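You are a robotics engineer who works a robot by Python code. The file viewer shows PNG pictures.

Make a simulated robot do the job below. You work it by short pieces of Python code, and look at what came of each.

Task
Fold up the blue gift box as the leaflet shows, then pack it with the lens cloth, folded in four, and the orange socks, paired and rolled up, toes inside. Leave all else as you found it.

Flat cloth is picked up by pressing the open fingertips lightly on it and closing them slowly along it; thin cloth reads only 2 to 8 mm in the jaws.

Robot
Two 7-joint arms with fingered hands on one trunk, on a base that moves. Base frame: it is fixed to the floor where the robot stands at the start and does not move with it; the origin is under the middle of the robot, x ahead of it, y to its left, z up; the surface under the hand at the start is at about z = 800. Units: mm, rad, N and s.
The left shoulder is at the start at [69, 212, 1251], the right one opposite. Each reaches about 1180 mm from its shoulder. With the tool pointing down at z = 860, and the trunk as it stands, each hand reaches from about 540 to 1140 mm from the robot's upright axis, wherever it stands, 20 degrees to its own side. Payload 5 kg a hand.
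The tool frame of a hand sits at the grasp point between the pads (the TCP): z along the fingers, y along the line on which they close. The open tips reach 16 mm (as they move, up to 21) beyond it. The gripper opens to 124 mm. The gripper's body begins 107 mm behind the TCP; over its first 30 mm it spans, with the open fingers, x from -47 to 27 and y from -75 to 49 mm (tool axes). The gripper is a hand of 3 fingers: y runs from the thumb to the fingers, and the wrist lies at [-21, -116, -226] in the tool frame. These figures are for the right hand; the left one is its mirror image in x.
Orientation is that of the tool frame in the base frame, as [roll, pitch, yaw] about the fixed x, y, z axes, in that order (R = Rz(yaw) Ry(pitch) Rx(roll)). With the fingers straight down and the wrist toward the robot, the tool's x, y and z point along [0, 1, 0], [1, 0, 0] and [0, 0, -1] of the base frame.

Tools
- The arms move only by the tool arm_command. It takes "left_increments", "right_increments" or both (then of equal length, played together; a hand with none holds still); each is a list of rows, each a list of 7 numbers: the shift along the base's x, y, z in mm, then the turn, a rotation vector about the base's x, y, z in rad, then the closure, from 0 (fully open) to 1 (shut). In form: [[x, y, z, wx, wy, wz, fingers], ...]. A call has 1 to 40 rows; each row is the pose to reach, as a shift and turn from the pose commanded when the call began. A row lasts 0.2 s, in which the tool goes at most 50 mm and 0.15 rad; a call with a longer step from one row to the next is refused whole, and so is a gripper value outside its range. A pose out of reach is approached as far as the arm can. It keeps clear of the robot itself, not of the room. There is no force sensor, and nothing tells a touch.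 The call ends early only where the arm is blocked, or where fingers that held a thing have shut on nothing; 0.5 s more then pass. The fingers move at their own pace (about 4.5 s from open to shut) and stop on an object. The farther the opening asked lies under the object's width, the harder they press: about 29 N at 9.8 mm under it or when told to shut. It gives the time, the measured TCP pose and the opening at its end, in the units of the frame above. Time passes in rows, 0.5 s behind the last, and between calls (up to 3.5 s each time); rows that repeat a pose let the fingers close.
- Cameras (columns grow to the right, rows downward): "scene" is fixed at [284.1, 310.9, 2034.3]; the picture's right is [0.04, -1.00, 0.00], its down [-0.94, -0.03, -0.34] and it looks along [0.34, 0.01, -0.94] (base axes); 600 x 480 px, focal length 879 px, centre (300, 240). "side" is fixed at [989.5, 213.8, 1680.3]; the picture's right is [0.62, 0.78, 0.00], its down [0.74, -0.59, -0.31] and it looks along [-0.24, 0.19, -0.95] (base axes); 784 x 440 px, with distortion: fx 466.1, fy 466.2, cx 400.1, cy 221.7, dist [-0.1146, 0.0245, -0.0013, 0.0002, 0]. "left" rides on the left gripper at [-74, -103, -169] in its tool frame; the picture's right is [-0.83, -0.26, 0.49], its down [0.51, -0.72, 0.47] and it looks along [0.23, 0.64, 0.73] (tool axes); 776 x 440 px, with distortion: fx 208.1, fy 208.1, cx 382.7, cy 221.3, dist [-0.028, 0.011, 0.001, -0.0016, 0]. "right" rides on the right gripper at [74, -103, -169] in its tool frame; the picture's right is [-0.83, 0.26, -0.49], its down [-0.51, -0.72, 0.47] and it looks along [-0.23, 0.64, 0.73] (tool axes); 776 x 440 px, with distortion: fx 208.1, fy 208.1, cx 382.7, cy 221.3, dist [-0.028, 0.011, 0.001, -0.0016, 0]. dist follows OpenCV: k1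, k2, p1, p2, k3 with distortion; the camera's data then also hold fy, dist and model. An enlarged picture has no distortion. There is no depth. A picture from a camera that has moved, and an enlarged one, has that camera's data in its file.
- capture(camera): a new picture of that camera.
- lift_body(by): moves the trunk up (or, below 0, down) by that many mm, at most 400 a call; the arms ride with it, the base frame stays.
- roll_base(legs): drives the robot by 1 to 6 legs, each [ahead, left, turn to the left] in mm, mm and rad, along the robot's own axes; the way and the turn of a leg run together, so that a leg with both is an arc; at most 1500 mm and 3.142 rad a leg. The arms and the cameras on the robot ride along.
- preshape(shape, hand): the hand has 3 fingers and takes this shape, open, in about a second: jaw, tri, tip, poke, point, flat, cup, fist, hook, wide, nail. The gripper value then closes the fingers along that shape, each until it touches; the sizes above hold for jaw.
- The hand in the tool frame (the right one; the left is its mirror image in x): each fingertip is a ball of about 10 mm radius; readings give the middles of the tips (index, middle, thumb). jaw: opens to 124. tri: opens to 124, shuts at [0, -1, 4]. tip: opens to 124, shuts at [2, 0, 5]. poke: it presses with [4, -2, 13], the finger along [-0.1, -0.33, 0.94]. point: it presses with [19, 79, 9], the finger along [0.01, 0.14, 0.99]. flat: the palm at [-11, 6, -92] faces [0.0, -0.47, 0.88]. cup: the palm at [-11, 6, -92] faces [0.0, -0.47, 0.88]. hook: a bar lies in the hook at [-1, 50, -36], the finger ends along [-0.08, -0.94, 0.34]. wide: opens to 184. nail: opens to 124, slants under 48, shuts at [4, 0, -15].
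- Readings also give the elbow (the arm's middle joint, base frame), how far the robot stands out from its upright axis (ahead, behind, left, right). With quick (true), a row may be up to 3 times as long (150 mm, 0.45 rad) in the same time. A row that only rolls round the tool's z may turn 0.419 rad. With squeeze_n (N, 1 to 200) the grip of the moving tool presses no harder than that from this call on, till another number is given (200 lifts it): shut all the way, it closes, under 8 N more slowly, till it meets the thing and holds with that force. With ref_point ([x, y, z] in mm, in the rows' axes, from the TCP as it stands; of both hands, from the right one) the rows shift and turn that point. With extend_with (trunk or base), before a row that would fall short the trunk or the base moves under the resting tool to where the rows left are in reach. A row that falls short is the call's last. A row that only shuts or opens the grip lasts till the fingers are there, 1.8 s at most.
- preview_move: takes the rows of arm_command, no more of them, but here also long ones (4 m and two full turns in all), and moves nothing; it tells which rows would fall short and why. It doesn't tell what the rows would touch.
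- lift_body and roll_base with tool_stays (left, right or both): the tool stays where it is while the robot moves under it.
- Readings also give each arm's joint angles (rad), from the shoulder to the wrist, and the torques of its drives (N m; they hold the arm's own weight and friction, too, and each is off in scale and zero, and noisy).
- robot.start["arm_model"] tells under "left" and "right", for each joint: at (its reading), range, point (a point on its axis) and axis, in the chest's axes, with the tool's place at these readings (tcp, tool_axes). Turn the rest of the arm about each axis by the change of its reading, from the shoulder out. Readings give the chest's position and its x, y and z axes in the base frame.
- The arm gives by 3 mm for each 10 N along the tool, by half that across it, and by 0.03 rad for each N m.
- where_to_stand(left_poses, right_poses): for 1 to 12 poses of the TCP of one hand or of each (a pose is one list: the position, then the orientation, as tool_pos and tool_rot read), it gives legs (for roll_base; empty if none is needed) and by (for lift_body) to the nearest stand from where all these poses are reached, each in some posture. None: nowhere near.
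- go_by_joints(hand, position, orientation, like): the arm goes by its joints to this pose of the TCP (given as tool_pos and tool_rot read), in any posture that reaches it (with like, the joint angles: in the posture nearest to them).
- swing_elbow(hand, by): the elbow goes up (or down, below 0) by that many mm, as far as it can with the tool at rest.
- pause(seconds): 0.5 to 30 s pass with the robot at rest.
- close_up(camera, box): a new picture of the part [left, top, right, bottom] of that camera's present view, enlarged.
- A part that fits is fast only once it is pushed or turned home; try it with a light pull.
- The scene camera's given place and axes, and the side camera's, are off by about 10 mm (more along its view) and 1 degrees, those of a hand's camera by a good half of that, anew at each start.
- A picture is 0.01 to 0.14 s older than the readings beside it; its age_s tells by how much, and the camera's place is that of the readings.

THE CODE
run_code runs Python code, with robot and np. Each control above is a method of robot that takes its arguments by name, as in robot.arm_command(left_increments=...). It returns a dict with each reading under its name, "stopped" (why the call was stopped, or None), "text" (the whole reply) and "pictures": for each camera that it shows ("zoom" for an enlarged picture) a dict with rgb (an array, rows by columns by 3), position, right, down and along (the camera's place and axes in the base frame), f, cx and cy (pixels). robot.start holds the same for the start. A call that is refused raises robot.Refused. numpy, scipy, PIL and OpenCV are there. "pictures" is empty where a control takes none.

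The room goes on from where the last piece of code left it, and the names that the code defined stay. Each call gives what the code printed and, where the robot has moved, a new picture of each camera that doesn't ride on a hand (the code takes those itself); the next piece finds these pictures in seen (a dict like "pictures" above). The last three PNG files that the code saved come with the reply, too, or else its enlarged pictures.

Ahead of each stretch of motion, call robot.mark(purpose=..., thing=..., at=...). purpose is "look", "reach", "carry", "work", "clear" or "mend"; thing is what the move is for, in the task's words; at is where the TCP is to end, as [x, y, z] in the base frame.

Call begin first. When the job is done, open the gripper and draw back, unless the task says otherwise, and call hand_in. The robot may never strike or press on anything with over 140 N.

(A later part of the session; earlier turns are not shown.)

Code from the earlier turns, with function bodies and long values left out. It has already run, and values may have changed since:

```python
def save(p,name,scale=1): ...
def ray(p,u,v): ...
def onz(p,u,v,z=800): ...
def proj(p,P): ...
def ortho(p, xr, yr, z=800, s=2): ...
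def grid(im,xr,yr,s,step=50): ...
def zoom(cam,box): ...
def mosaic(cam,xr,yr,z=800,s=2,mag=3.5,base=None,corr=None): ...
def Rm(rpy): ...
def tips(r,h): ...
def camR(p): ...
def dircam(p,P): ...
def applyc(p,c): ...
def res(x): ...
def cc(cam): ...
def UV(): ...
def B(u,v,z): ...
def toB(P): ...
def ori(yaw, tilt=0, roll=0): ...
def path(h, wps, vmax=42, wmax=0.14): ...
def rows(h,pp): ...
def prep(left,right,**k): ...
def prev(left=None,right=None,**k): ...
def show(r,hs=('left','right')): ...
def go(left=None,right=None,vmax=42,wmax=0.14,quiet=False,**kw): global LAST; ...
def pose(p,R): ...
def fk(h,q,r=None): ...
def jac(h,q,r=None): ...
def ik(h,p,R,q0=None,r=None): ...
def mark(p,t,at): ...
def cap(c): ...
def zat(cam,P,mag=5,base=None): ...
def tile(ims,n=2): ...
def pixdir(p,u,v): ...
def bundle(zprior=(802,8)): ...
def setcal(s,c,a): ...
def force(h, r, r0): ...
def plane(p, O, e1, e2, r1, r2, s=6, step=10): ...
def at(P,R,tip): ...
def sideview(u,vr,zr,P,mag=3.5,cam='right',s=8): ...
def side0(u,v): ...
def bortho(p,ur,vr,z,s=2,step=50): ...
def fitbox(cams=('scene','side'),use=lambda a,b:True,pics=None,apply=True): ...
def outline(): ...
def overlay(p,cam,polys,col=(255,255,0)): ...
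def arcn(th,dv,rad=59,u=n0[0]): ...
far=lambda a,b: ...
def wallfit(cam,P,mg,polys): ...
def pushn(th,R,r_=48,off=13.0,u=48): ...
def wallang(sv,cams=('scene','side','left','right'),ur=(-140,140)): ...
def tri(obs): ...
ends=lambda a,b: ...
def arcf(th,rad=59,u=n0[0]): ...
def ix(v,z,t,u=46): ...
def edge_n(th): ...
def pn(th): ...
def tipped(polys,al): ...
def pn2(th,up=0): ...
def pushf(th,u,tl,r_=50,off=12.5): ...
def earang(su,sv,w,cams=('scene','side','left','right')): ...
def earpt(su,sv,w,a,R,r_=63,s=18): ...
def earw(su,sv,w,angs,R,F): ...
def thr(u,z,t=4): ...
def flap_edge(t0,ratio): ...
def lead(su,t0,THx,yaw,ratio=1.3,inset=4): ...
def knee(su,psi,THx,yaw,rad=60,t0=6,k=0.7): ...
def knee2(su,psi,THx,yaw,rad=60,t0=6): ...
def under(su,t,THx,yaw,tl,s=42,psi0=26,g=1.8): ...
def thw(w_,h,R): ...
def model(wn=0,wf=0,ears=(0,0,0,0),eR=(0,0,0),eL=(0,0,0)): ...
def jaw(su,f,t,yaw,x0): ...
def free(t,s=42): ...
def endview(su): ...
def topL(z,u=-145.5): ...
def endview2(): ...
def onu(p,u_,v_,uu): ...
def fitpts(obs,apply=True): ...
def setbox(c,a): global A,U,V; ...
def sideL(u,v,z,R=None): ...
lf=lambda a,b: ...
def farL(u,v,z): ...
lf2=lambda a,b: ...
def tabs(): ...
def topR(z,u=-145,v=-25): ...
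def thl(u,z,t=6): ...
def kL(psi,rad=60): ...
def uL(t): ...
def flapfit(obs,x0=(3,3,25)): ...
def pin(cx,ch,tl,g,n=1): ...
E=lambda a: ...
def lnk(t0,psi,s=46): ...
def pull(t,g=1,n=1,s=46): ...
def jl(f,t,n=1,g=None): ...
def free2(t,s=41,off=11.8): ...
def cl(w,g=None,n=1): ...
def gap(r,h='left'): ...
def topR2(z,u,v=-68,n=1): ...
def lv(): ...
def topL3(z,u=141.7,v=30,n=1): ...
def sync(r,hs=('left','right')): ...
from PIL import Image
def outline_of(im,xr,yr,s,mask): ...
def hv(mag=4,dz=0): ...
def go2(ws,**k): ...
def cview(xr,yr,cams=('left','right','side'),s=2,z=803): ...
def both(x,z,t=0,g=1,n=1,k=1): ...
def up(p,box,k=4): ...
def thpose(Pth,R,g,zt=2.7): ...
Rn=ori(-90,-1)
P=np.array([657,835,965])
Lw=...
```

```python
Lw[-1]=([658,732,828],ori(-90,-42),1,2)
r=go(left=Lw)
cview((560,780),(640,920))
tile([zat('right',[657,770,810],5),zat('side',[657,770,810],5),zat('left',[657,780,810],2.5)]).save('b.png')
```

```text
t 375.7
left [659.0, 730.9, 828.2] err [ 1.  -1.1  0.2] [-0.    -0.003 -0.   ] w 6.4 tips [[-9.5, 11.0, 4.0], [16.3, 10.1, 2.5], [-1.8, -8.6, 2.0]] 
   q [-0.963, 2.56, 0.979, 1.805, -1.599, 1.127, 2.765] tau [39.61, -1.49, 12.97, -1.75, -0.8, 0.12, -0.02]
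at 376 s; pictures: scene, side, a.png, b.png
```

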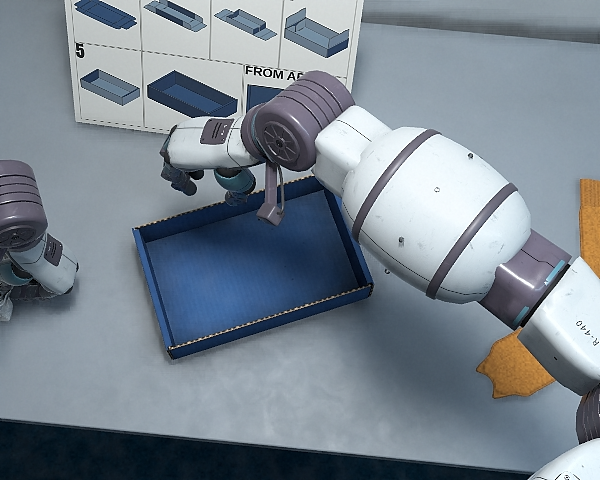

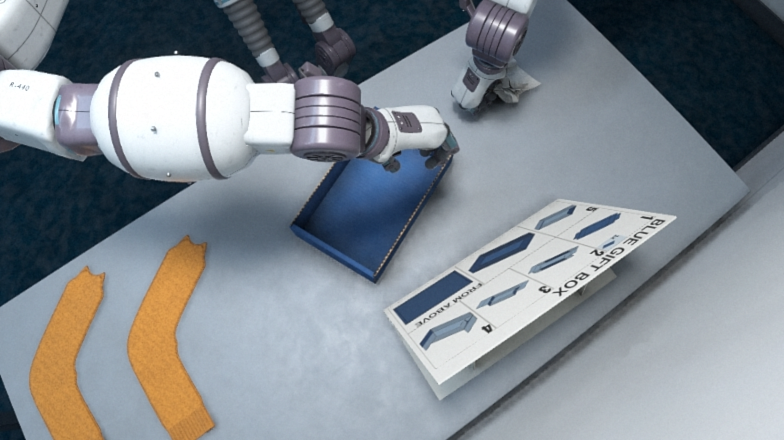

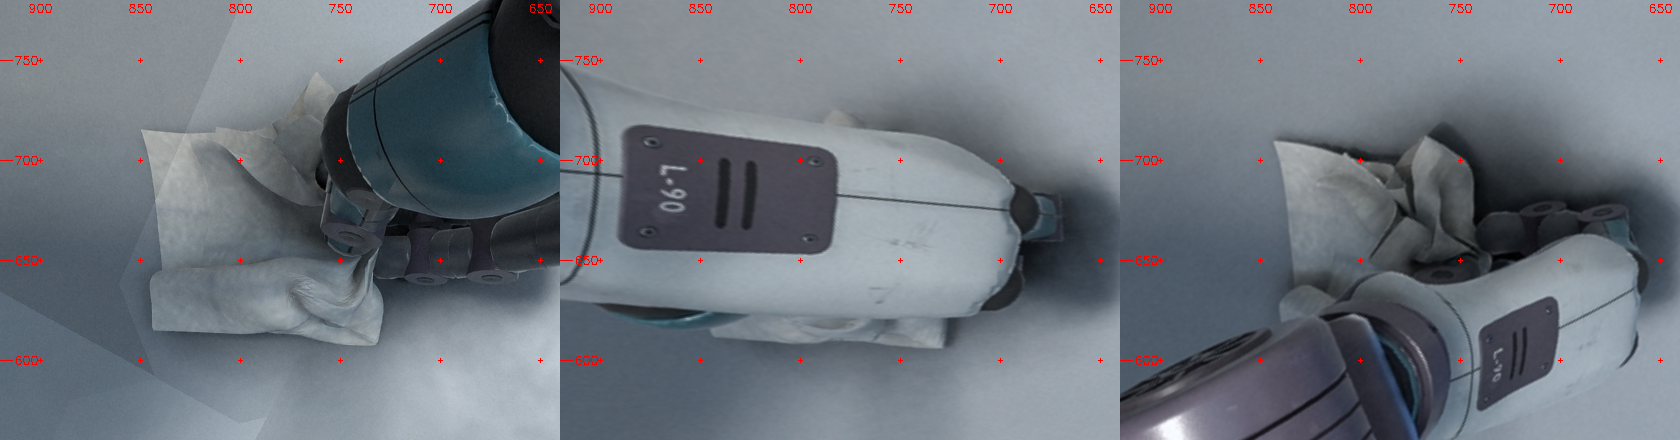

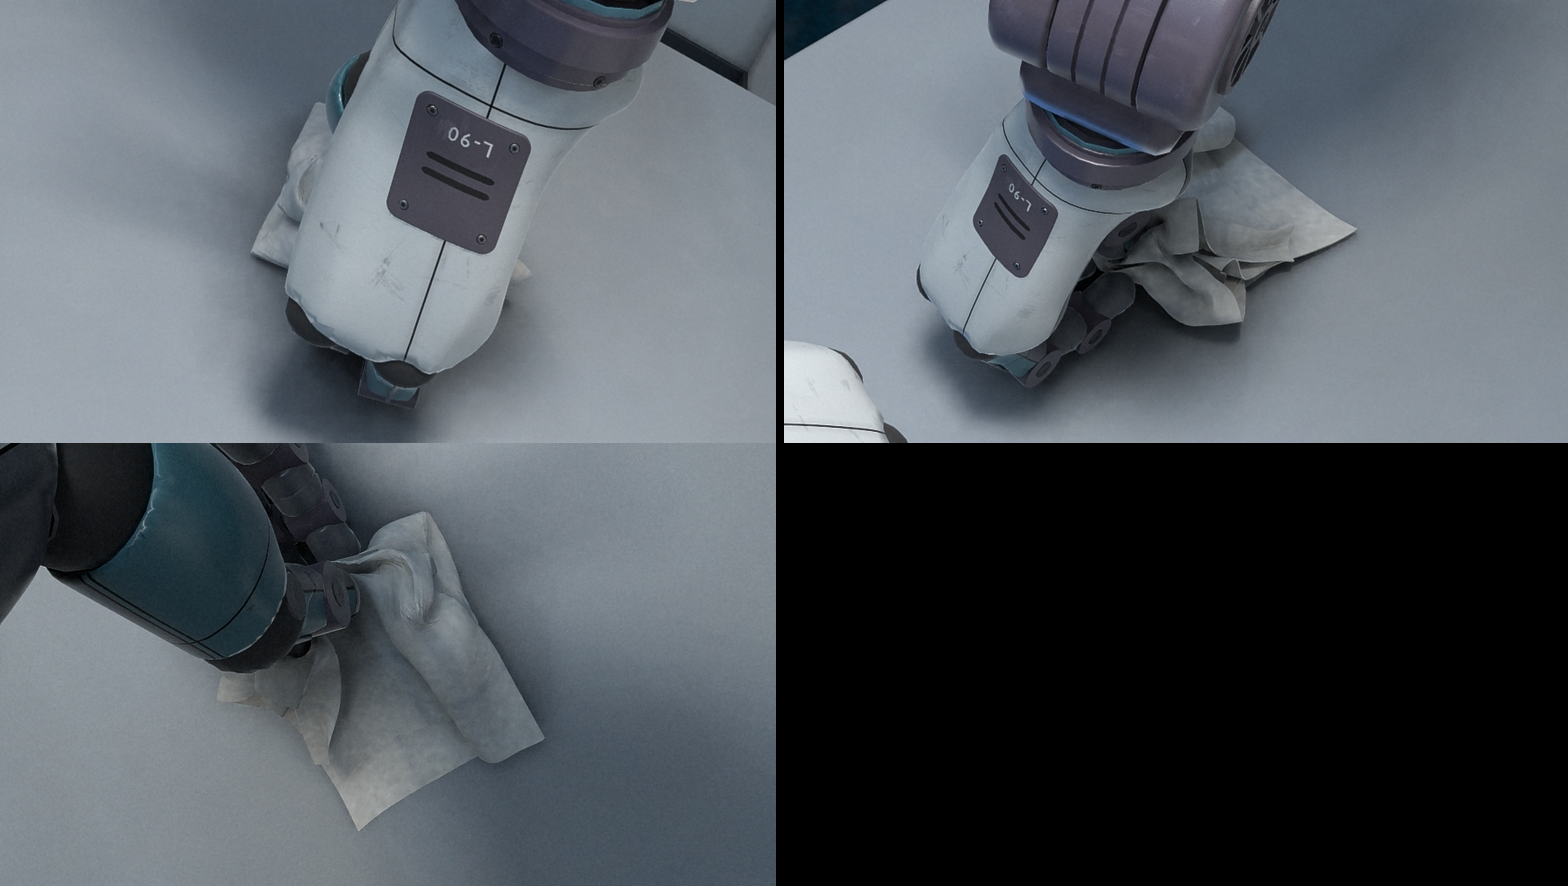

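```python
mark('clear','lens cloth',[665,760,905])
Rt=ori(-90,-42)
w=[]
for g in (0.93,0.87,0.81,0.76): w.append((np.array([658,732,828])-Rt[:,1]*(62*(1-g))+np.array([0,-1,0])*(1-g)*30,Rt,g,1))
w+= [([658,712,856],ori(-90,-36),0.74,1),([660,725,890],ori(-85,-20),0.74,2),([665,760,905],ori(-75,0),0.74,3)]
r=go(left=w)
cview((560,780),(660,900),cams=('left','right','side'),s=2.5)
tile([zat('right',[657,780,810],6),zat('side',[657,780,810],6),zat('left',[657,780,810],3.5)]).save('b.png')
```

```text
t 379.1
left [665.1, 759.4, 904.8] err [ 0.1 -0.6 -0.2] [0.001 0.003 0.001] w 31.9 tips [[-7.9, 25.9, 5.4], [15.0, 25.9, 5.2], [0.3, -26.9, 4.7]] 
   q [-0.855, 2.131, 0.97, 1.902, -1.084, 0.634, 2.368] tau [33.05, 2.77, 14.46, -0.56, -0.28, -0.79, 0.09]
at 379 s; pictures: scene, side, a.png, b.png
```

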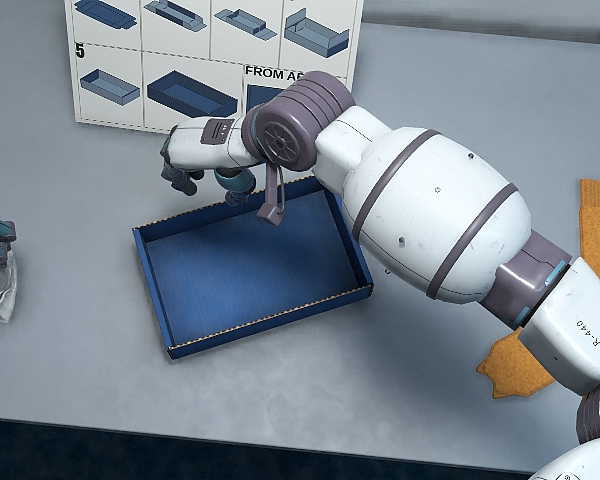

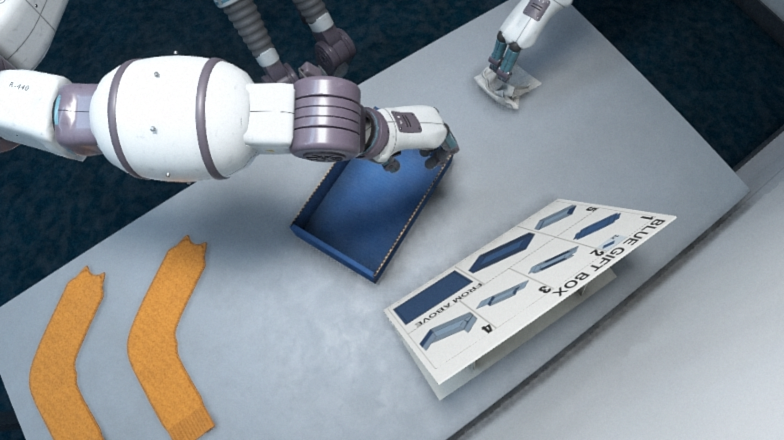

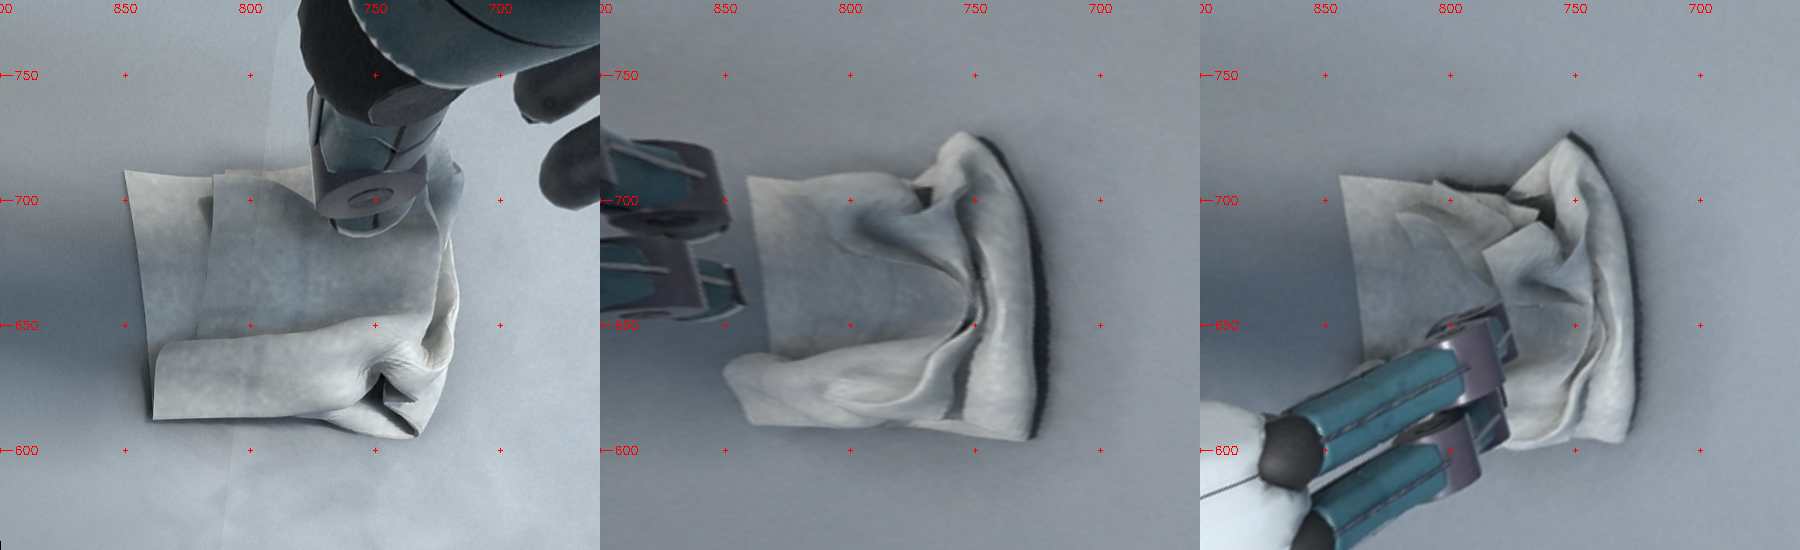

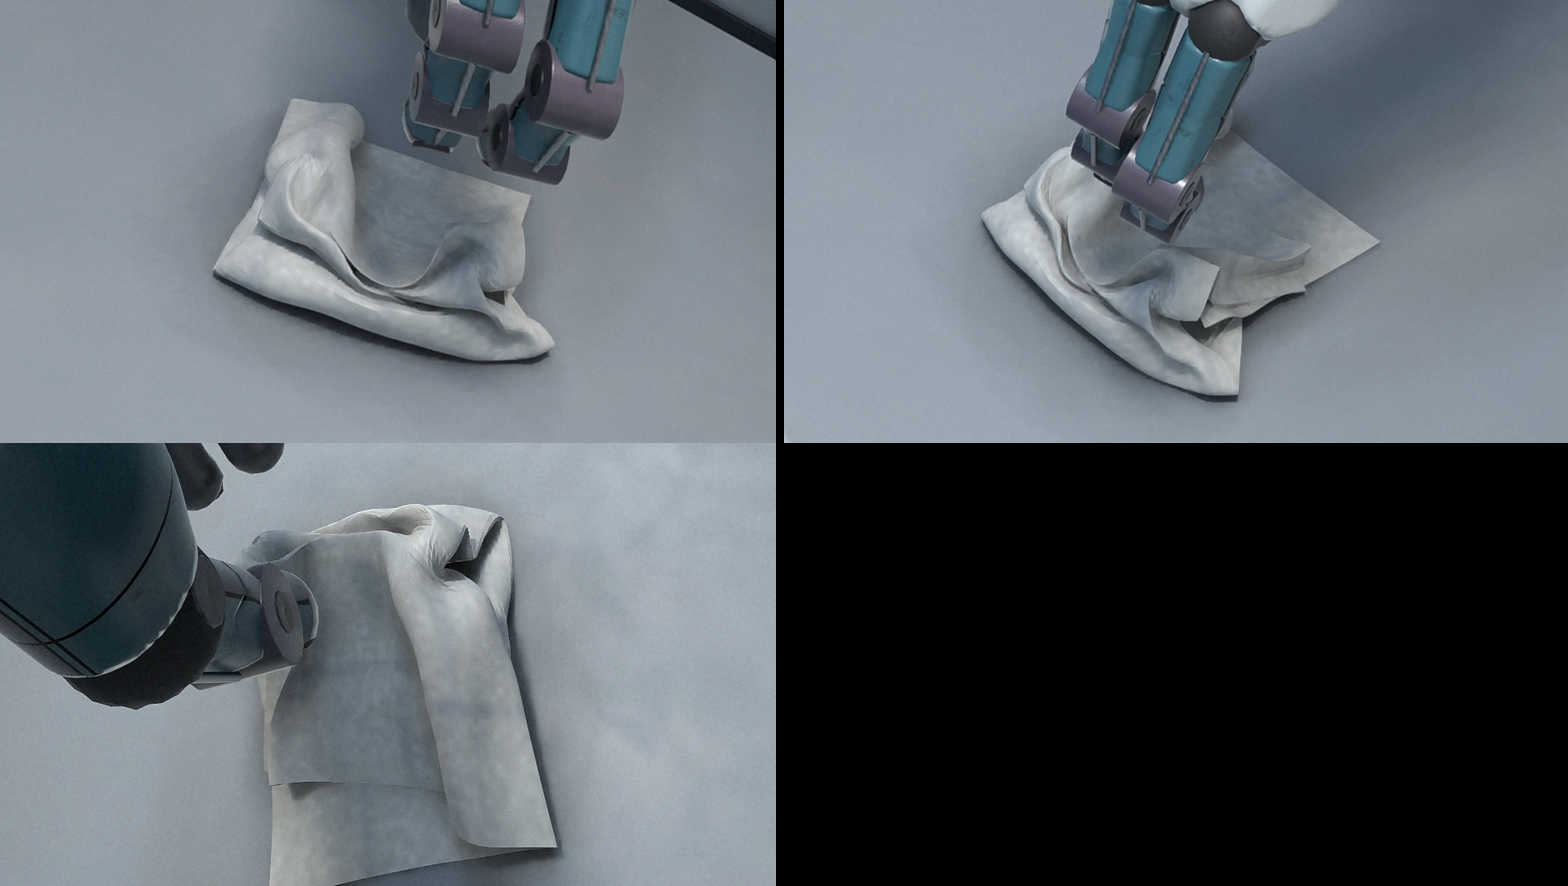

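```python
pr=cap('right'); pl=cap('left')
tile([pr,pl,zat('right',[650,1100,850],2),zat('side',[600,1060,800],2.5)]).save('a.png')
Image.fromarray(grid(mosaic('side',(440,1000),(560,1150),799.3,1.5,3,corr=cc('side')),(440,1000),(560,1150),1.5)).save('b.png')
```

```text
at 379 s; pictures: a.png, b.png
```

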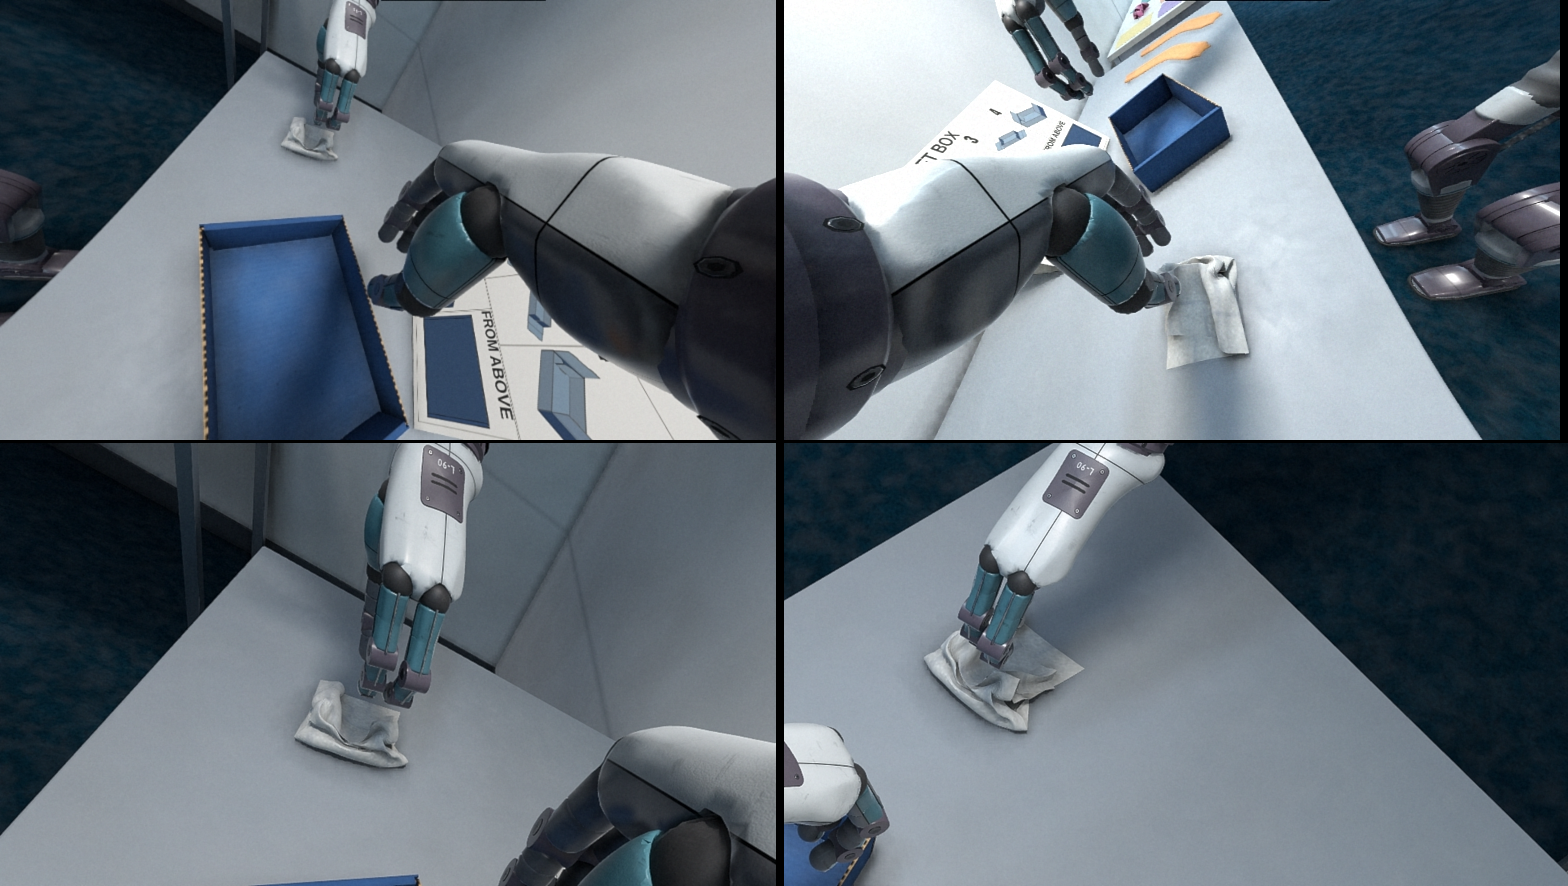

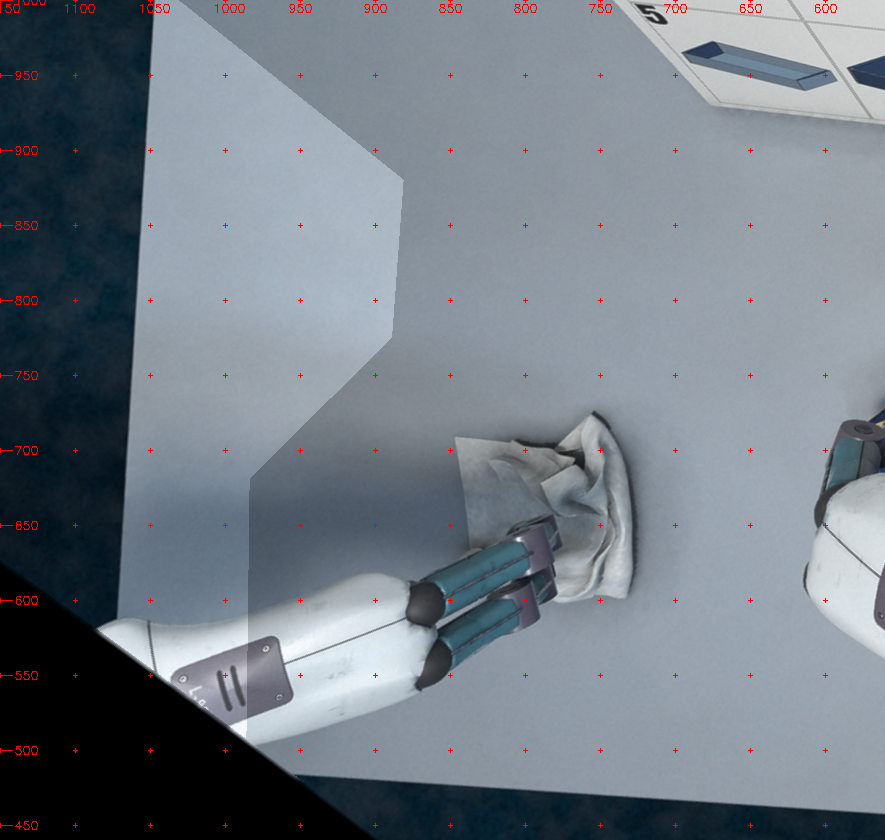

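```python
prev(left=[([618,824,850],ori(-4),0.8),([618,824,814],ori(-4),0.8),([618,790,1060],ori(-4),1),([618,1070,822],ori(-7),1),([660,1085,980],ori(-7),1),([545,1092,820],ori(-7),1),([570,1120,880],ori(-50,20),0.7),([600,1095,803],ori(-93,55),0.7)],vmax=400,wmax=1)
prev(left=[([618,824,850],ori(-4),0.8),([618,824,850],ori(-4),0.8),([618,1070,822],ori(-7),1),([618,1070,822],ori(-7),1),([660,1085,980],ori(-7),1),([545,1092,820],ori(-7),1)],
 right=[([700,500,960],ori(30),0.8),([680,600,930],ori(10),0.8),([640,830,870],ori(5),0.8),([620,850,812],ori(5),0.8),([660,860,980],ori(5),0.8),([545,865,818],ori(5),0.8)],vmax=400,wmax=1)
```

```text
9 rows: every row is in reach
left fingertips at the last pose, as now bent (base frame): [[592.0, 1076.0, 821.0], [615.0, 1074.0, 821.0], [601.0, 1106.0, 779.0]]
7 rows: right hand would fall short: row 3, 4 (row 3: the arm would meet the other arm; short by 92.0 mm and 0.035 rad; another posture of the arm reaches the last pose; with extend_with the robot looks for a place from which the rows are in reach)
left fingertips at the last pose, as now bent (base frame): [[570.0, 1080.0, 815.0], [573.0, 1103.0, 815.0], [519.0, 1094.0, 816.0]]
right fingertips at the last pose, as now bent (base frame): [[573.0, 875.0, 813.0], [575.0, 851.0, 813.0], [517.0, 862.0, 815.0]]
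at 379 s; pictures: scene, side
```

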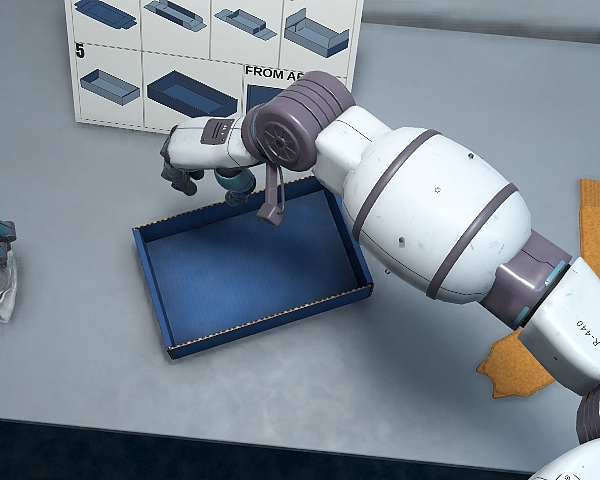

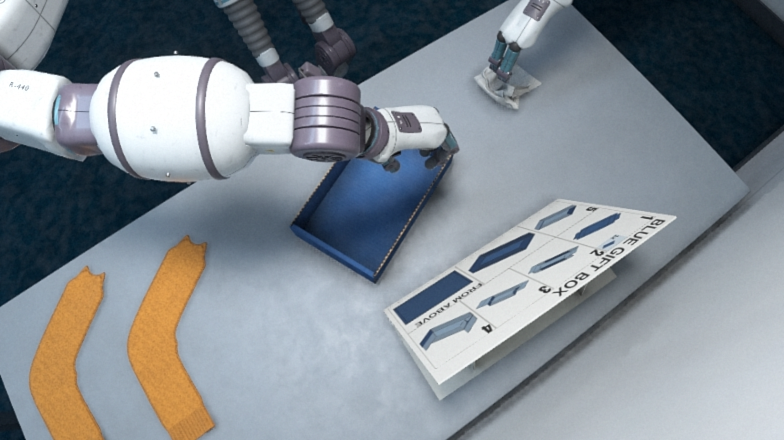

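```python
mark('mend','lens cloth: take the end of the folded edge to shake the gusset out',[618,824,845])
RL=ori(-3)
r=go(left=[([640,800,885],ori(-40),0.78),([618,824,846],RL,0.8)])
cview((560,780),(690,900),cams=('left','side'),s=3)
tile([zat('right',[630,820,810],6),zat('side',[630,820,810],6),zat('left',[625,825,810],4)]).save('b.png')
```

```text
t 382.7
left [618.8, 823.2, 846.2] err [ 0.8 -0.8  0.2] [ 0.002  0.001 -0.002] w 25.8 tips [[-7.9, 21.8, 4.0], [14.9, 22.1, 4.8], [-0.1, -23.5, 2.8]] 
   q [-0.456, 2.527, 0.152, 2.25, 0.216, -0.656, 2.309] tau [30.51, 8.93, 6.2, -2.59, -1.59, -0.64, 0.09]
at 383 s; pictures: scene, side, a.png, b.png
```

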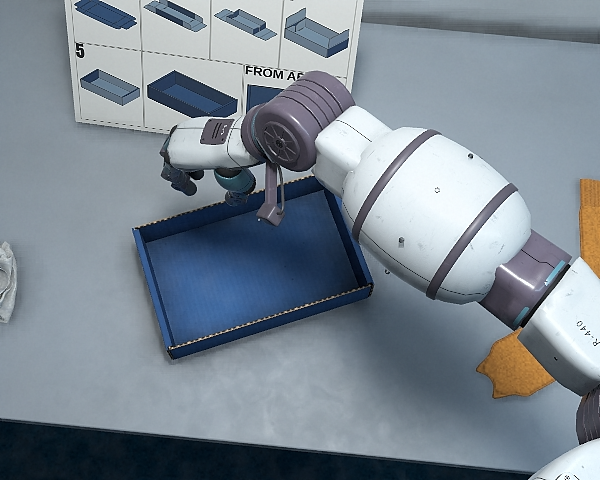

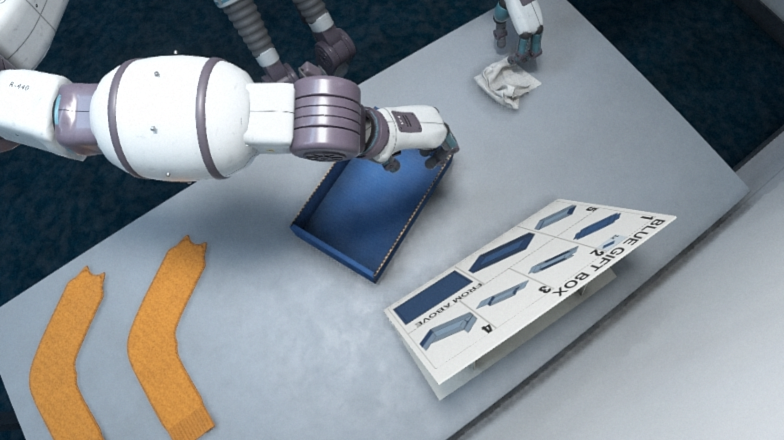

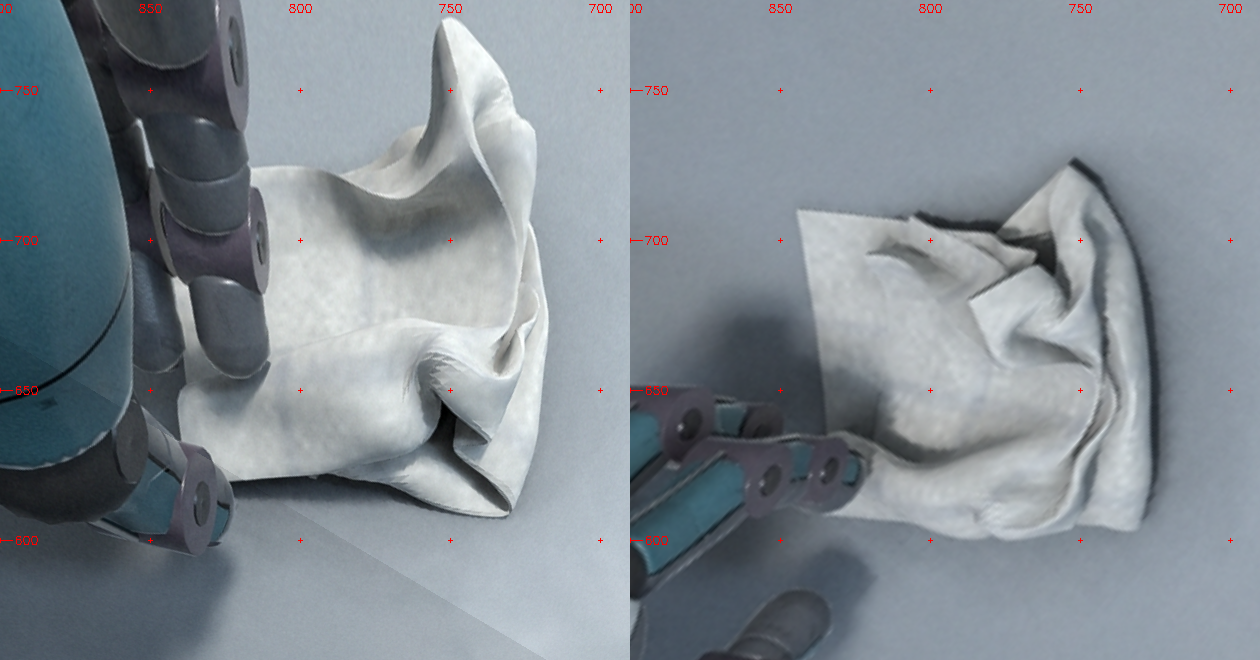

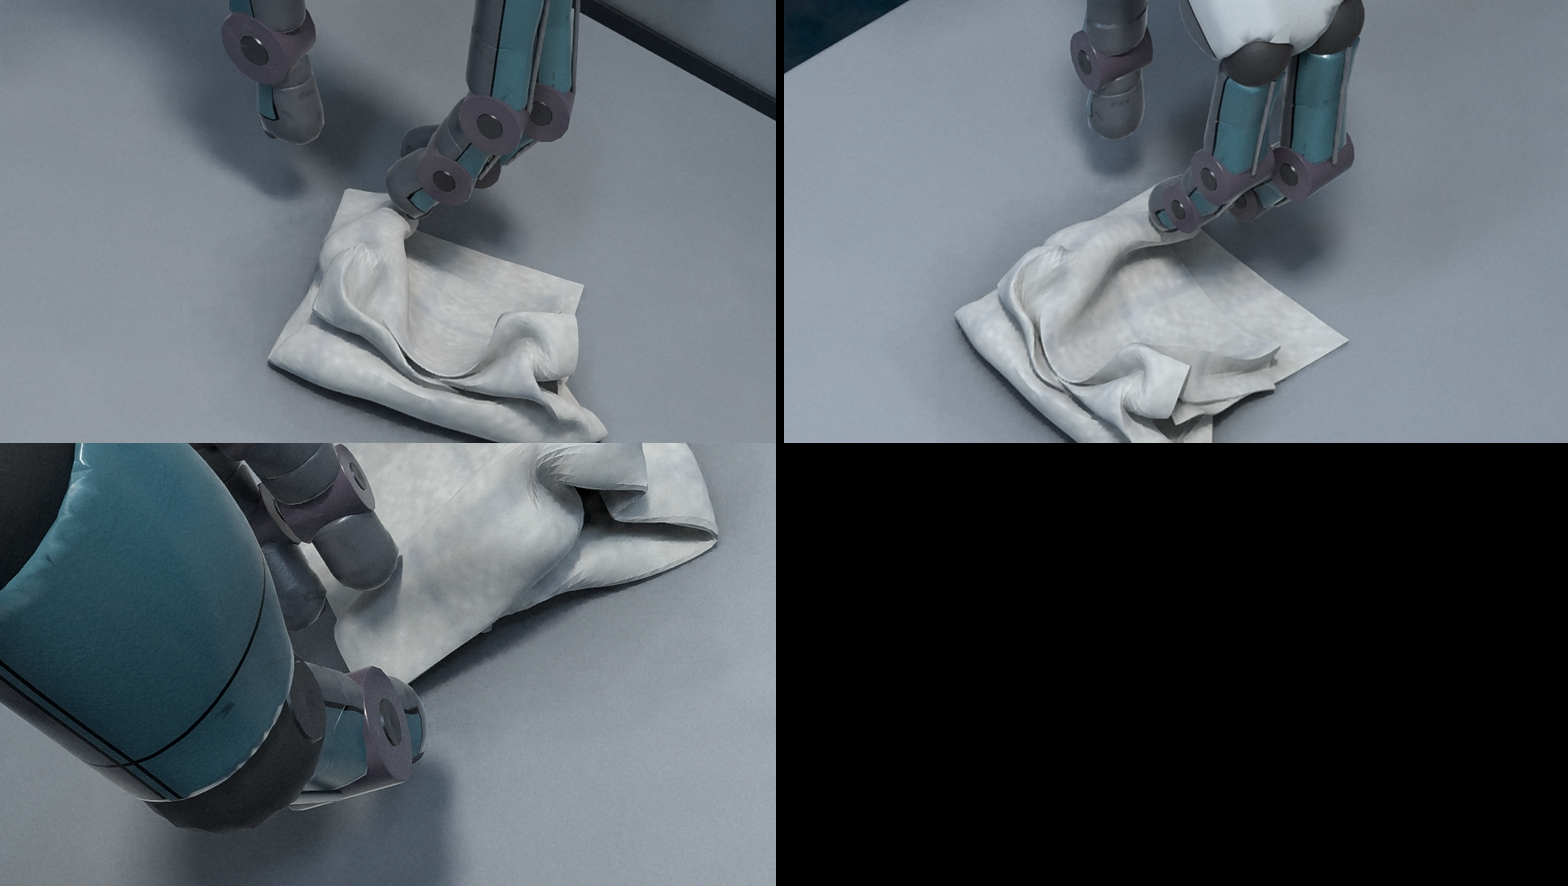

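```python
r=go(left=[([620,820,826],RL,0.8,1),([620,820,813.5],RL,0.8,2),(None,None,1.0,8),(None,None,1.0,1)],squeeze_n=20)
mark('mend','lens cloth: lift it by the end of the folded edge',[620,815,850])
r=go(left=[([620,819,824],RL,1,1),([620,815,852],RL,1,2)])
tile([zat('right',[630,810,825],6),zat('side',[630,810,825],6),zat('left',[625,810,825],3)]).save('b.png')
```

```text
t 388.0
left [621.8, 817.0, 820.2] err [ 1.8 -3.   6.7] [-0.    -0.004 -0.003] w 0.0 tips [[-6.6, 4.1, 4.8], [15.5, 0.7, 4.0], [1.4, -6.5, 3.9]] 
   q [-0.557, 2.433, 0.255, 2.218, 0.257, -0.71, 2.176] tau [22.52, 6.14, 2.23, -0.74, -0.52, -0.29, -0.37]
t 389.1
left [621.2, 814.1, 852.8] err [ 1.2 -0.9  0.8] [0.002 0.001 0.001] w 0.0 tips [[-7.9, 6.1, 5.5], [15.1, 2.8, 3.5], [0.8, -7.1, 4.5]] 
   q [-0.515, 2.344, 0.325, 2.253, 0.41, -0.733, 1.983] tau [29.39, 8.6, 9.42, -0.57, -1.66, -0.42, -0.01]
at 389 s; pictures: scene, side, b.png
```

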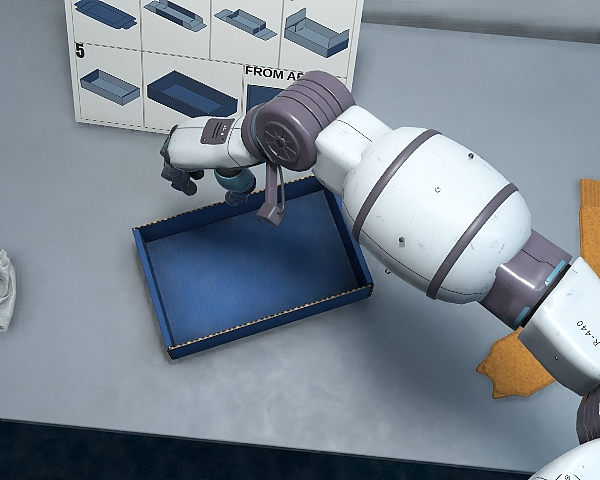

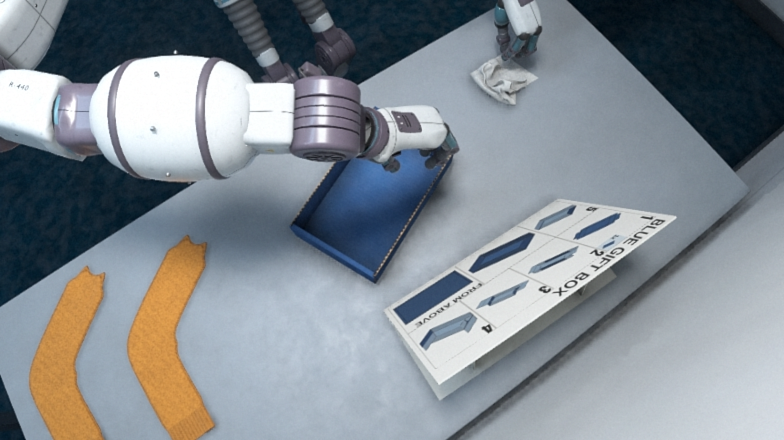

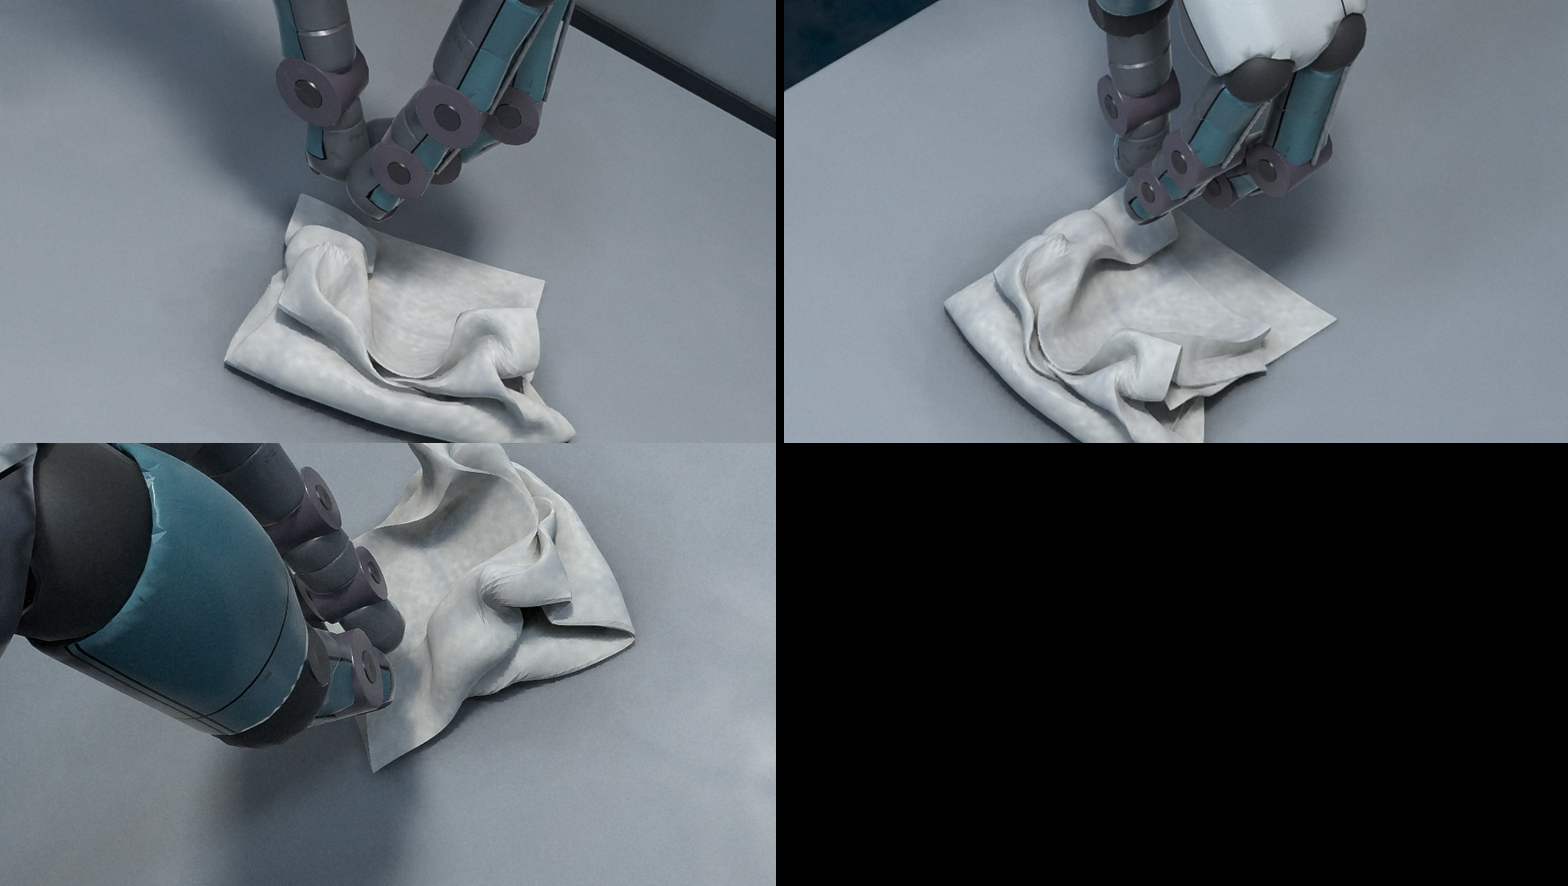

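```python
cview((550,740),(690,880),cams=('left','right','side'),s=3)
tile([up(zat('side',[615,820,810],6),(250,80,560,380),4)],1).save('b.png')
```

```text
at 389 s; pictures: a.png, b.png
```

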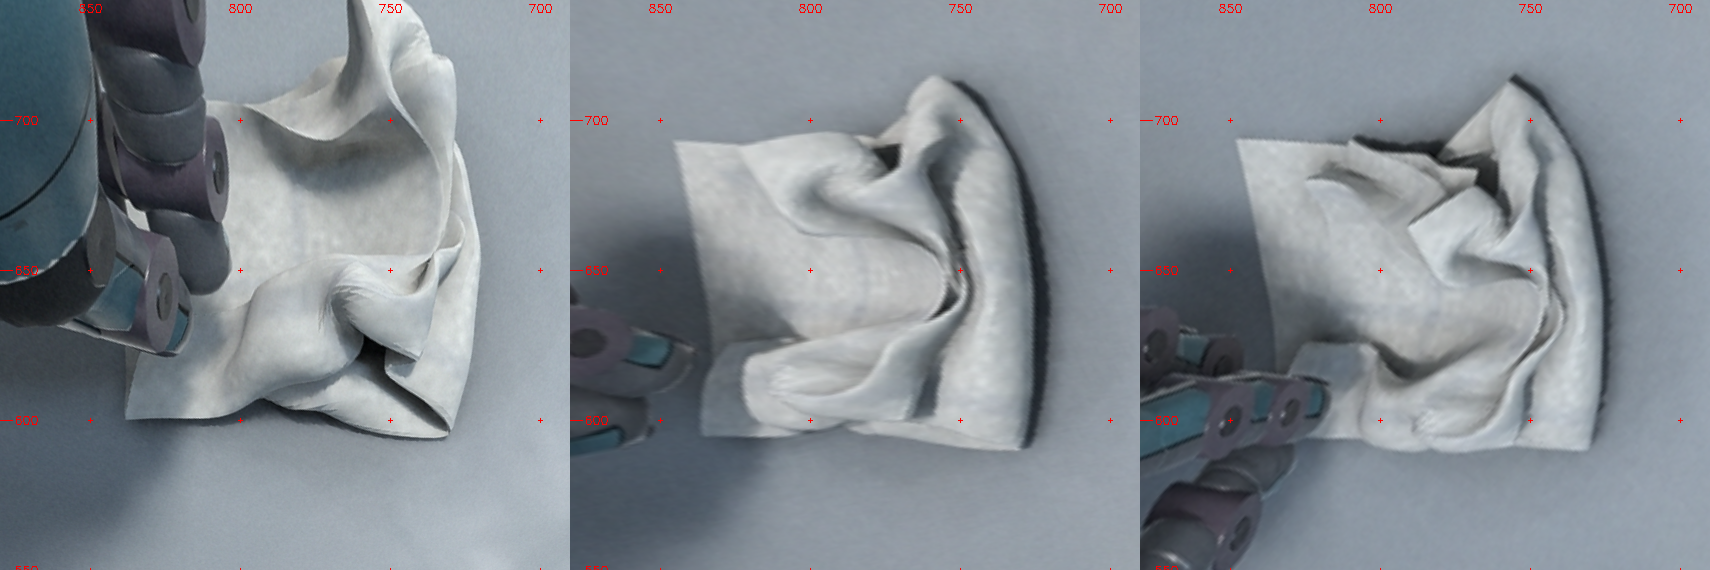

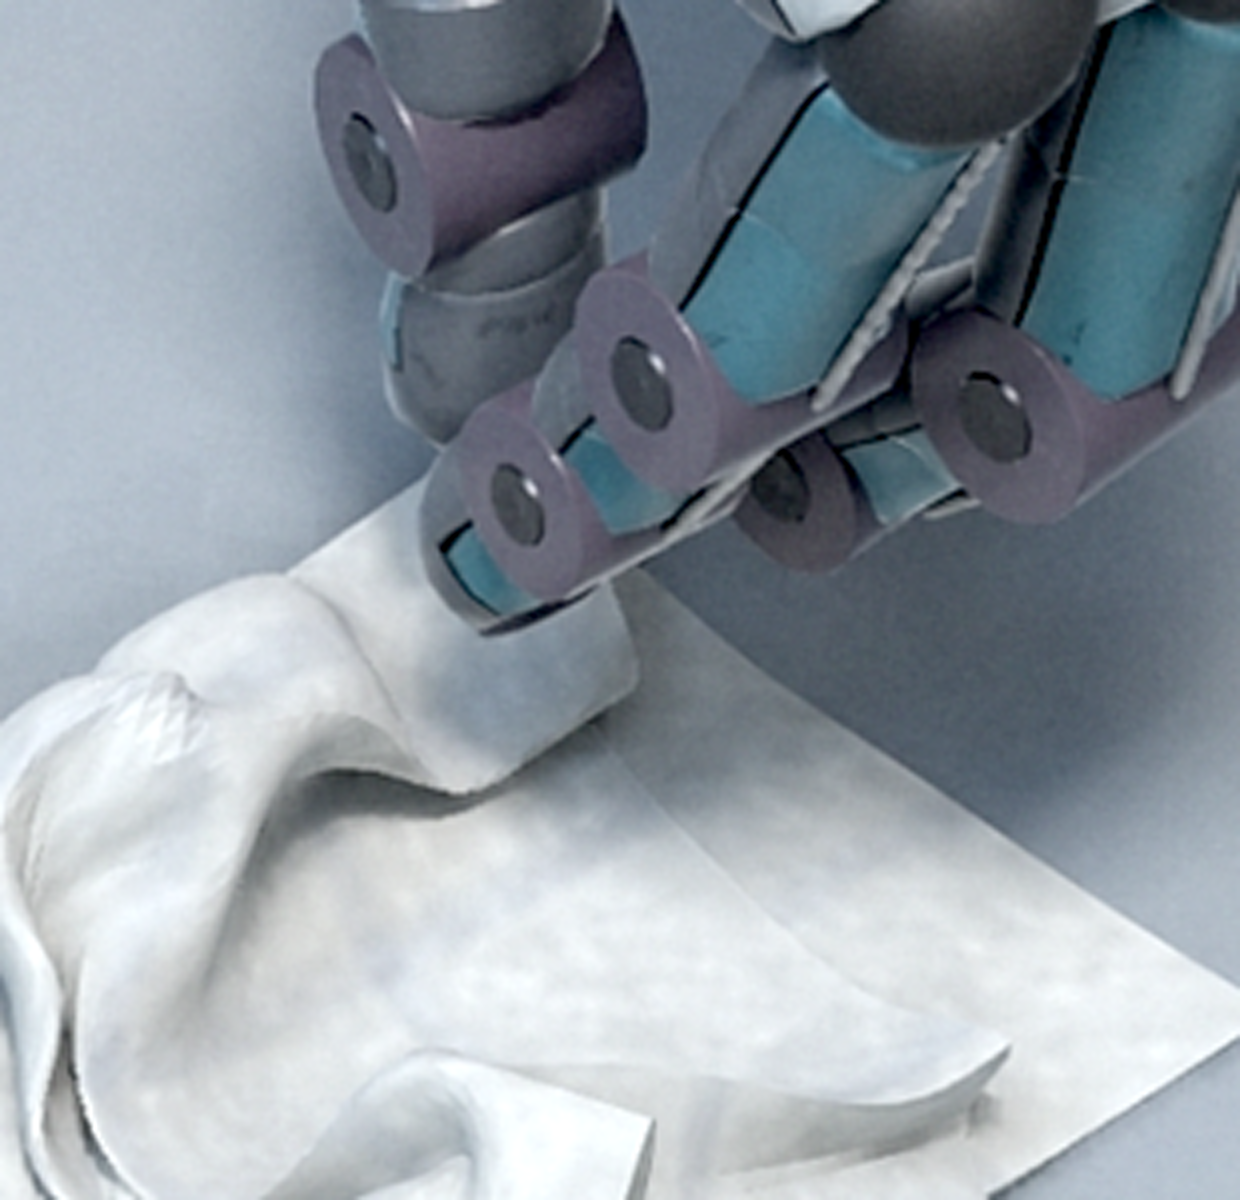

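```python
mark('mend','lens cloth: take the end of the folded edge',[617,821,814])
RL=ori(-3,4)
r=go(left=[([617,821,838],RL,0.8,5),([617,821,826],RL,0.8,1),([617,821,814.5],RL,0.8,2)])
tile([zat('right',[615,820,810],6),zat('side',[615,820,810],6),zat('left',[615,820,810],4)]).save('b.png')
```

```text
t 391.4
left [617.5, 819.3, 819.7] err [ 0.5 -1.7  5.2] [ 0.003  0.007 -0.001] w 25.2 tips [[-7.7, 21.2, 4.4], [14.2, 21.7, 4.6], [0.9, -23.0, 3.0]] 
   q [-0.642, 2.276, 0.377, 2.244, 0.237, -0.812, 2.026] tau [23.27, 7.46, 5.46, 0.39, -1.14, -0.18, -0.12]
at 391 s; pictures: scene, side, b.png
```

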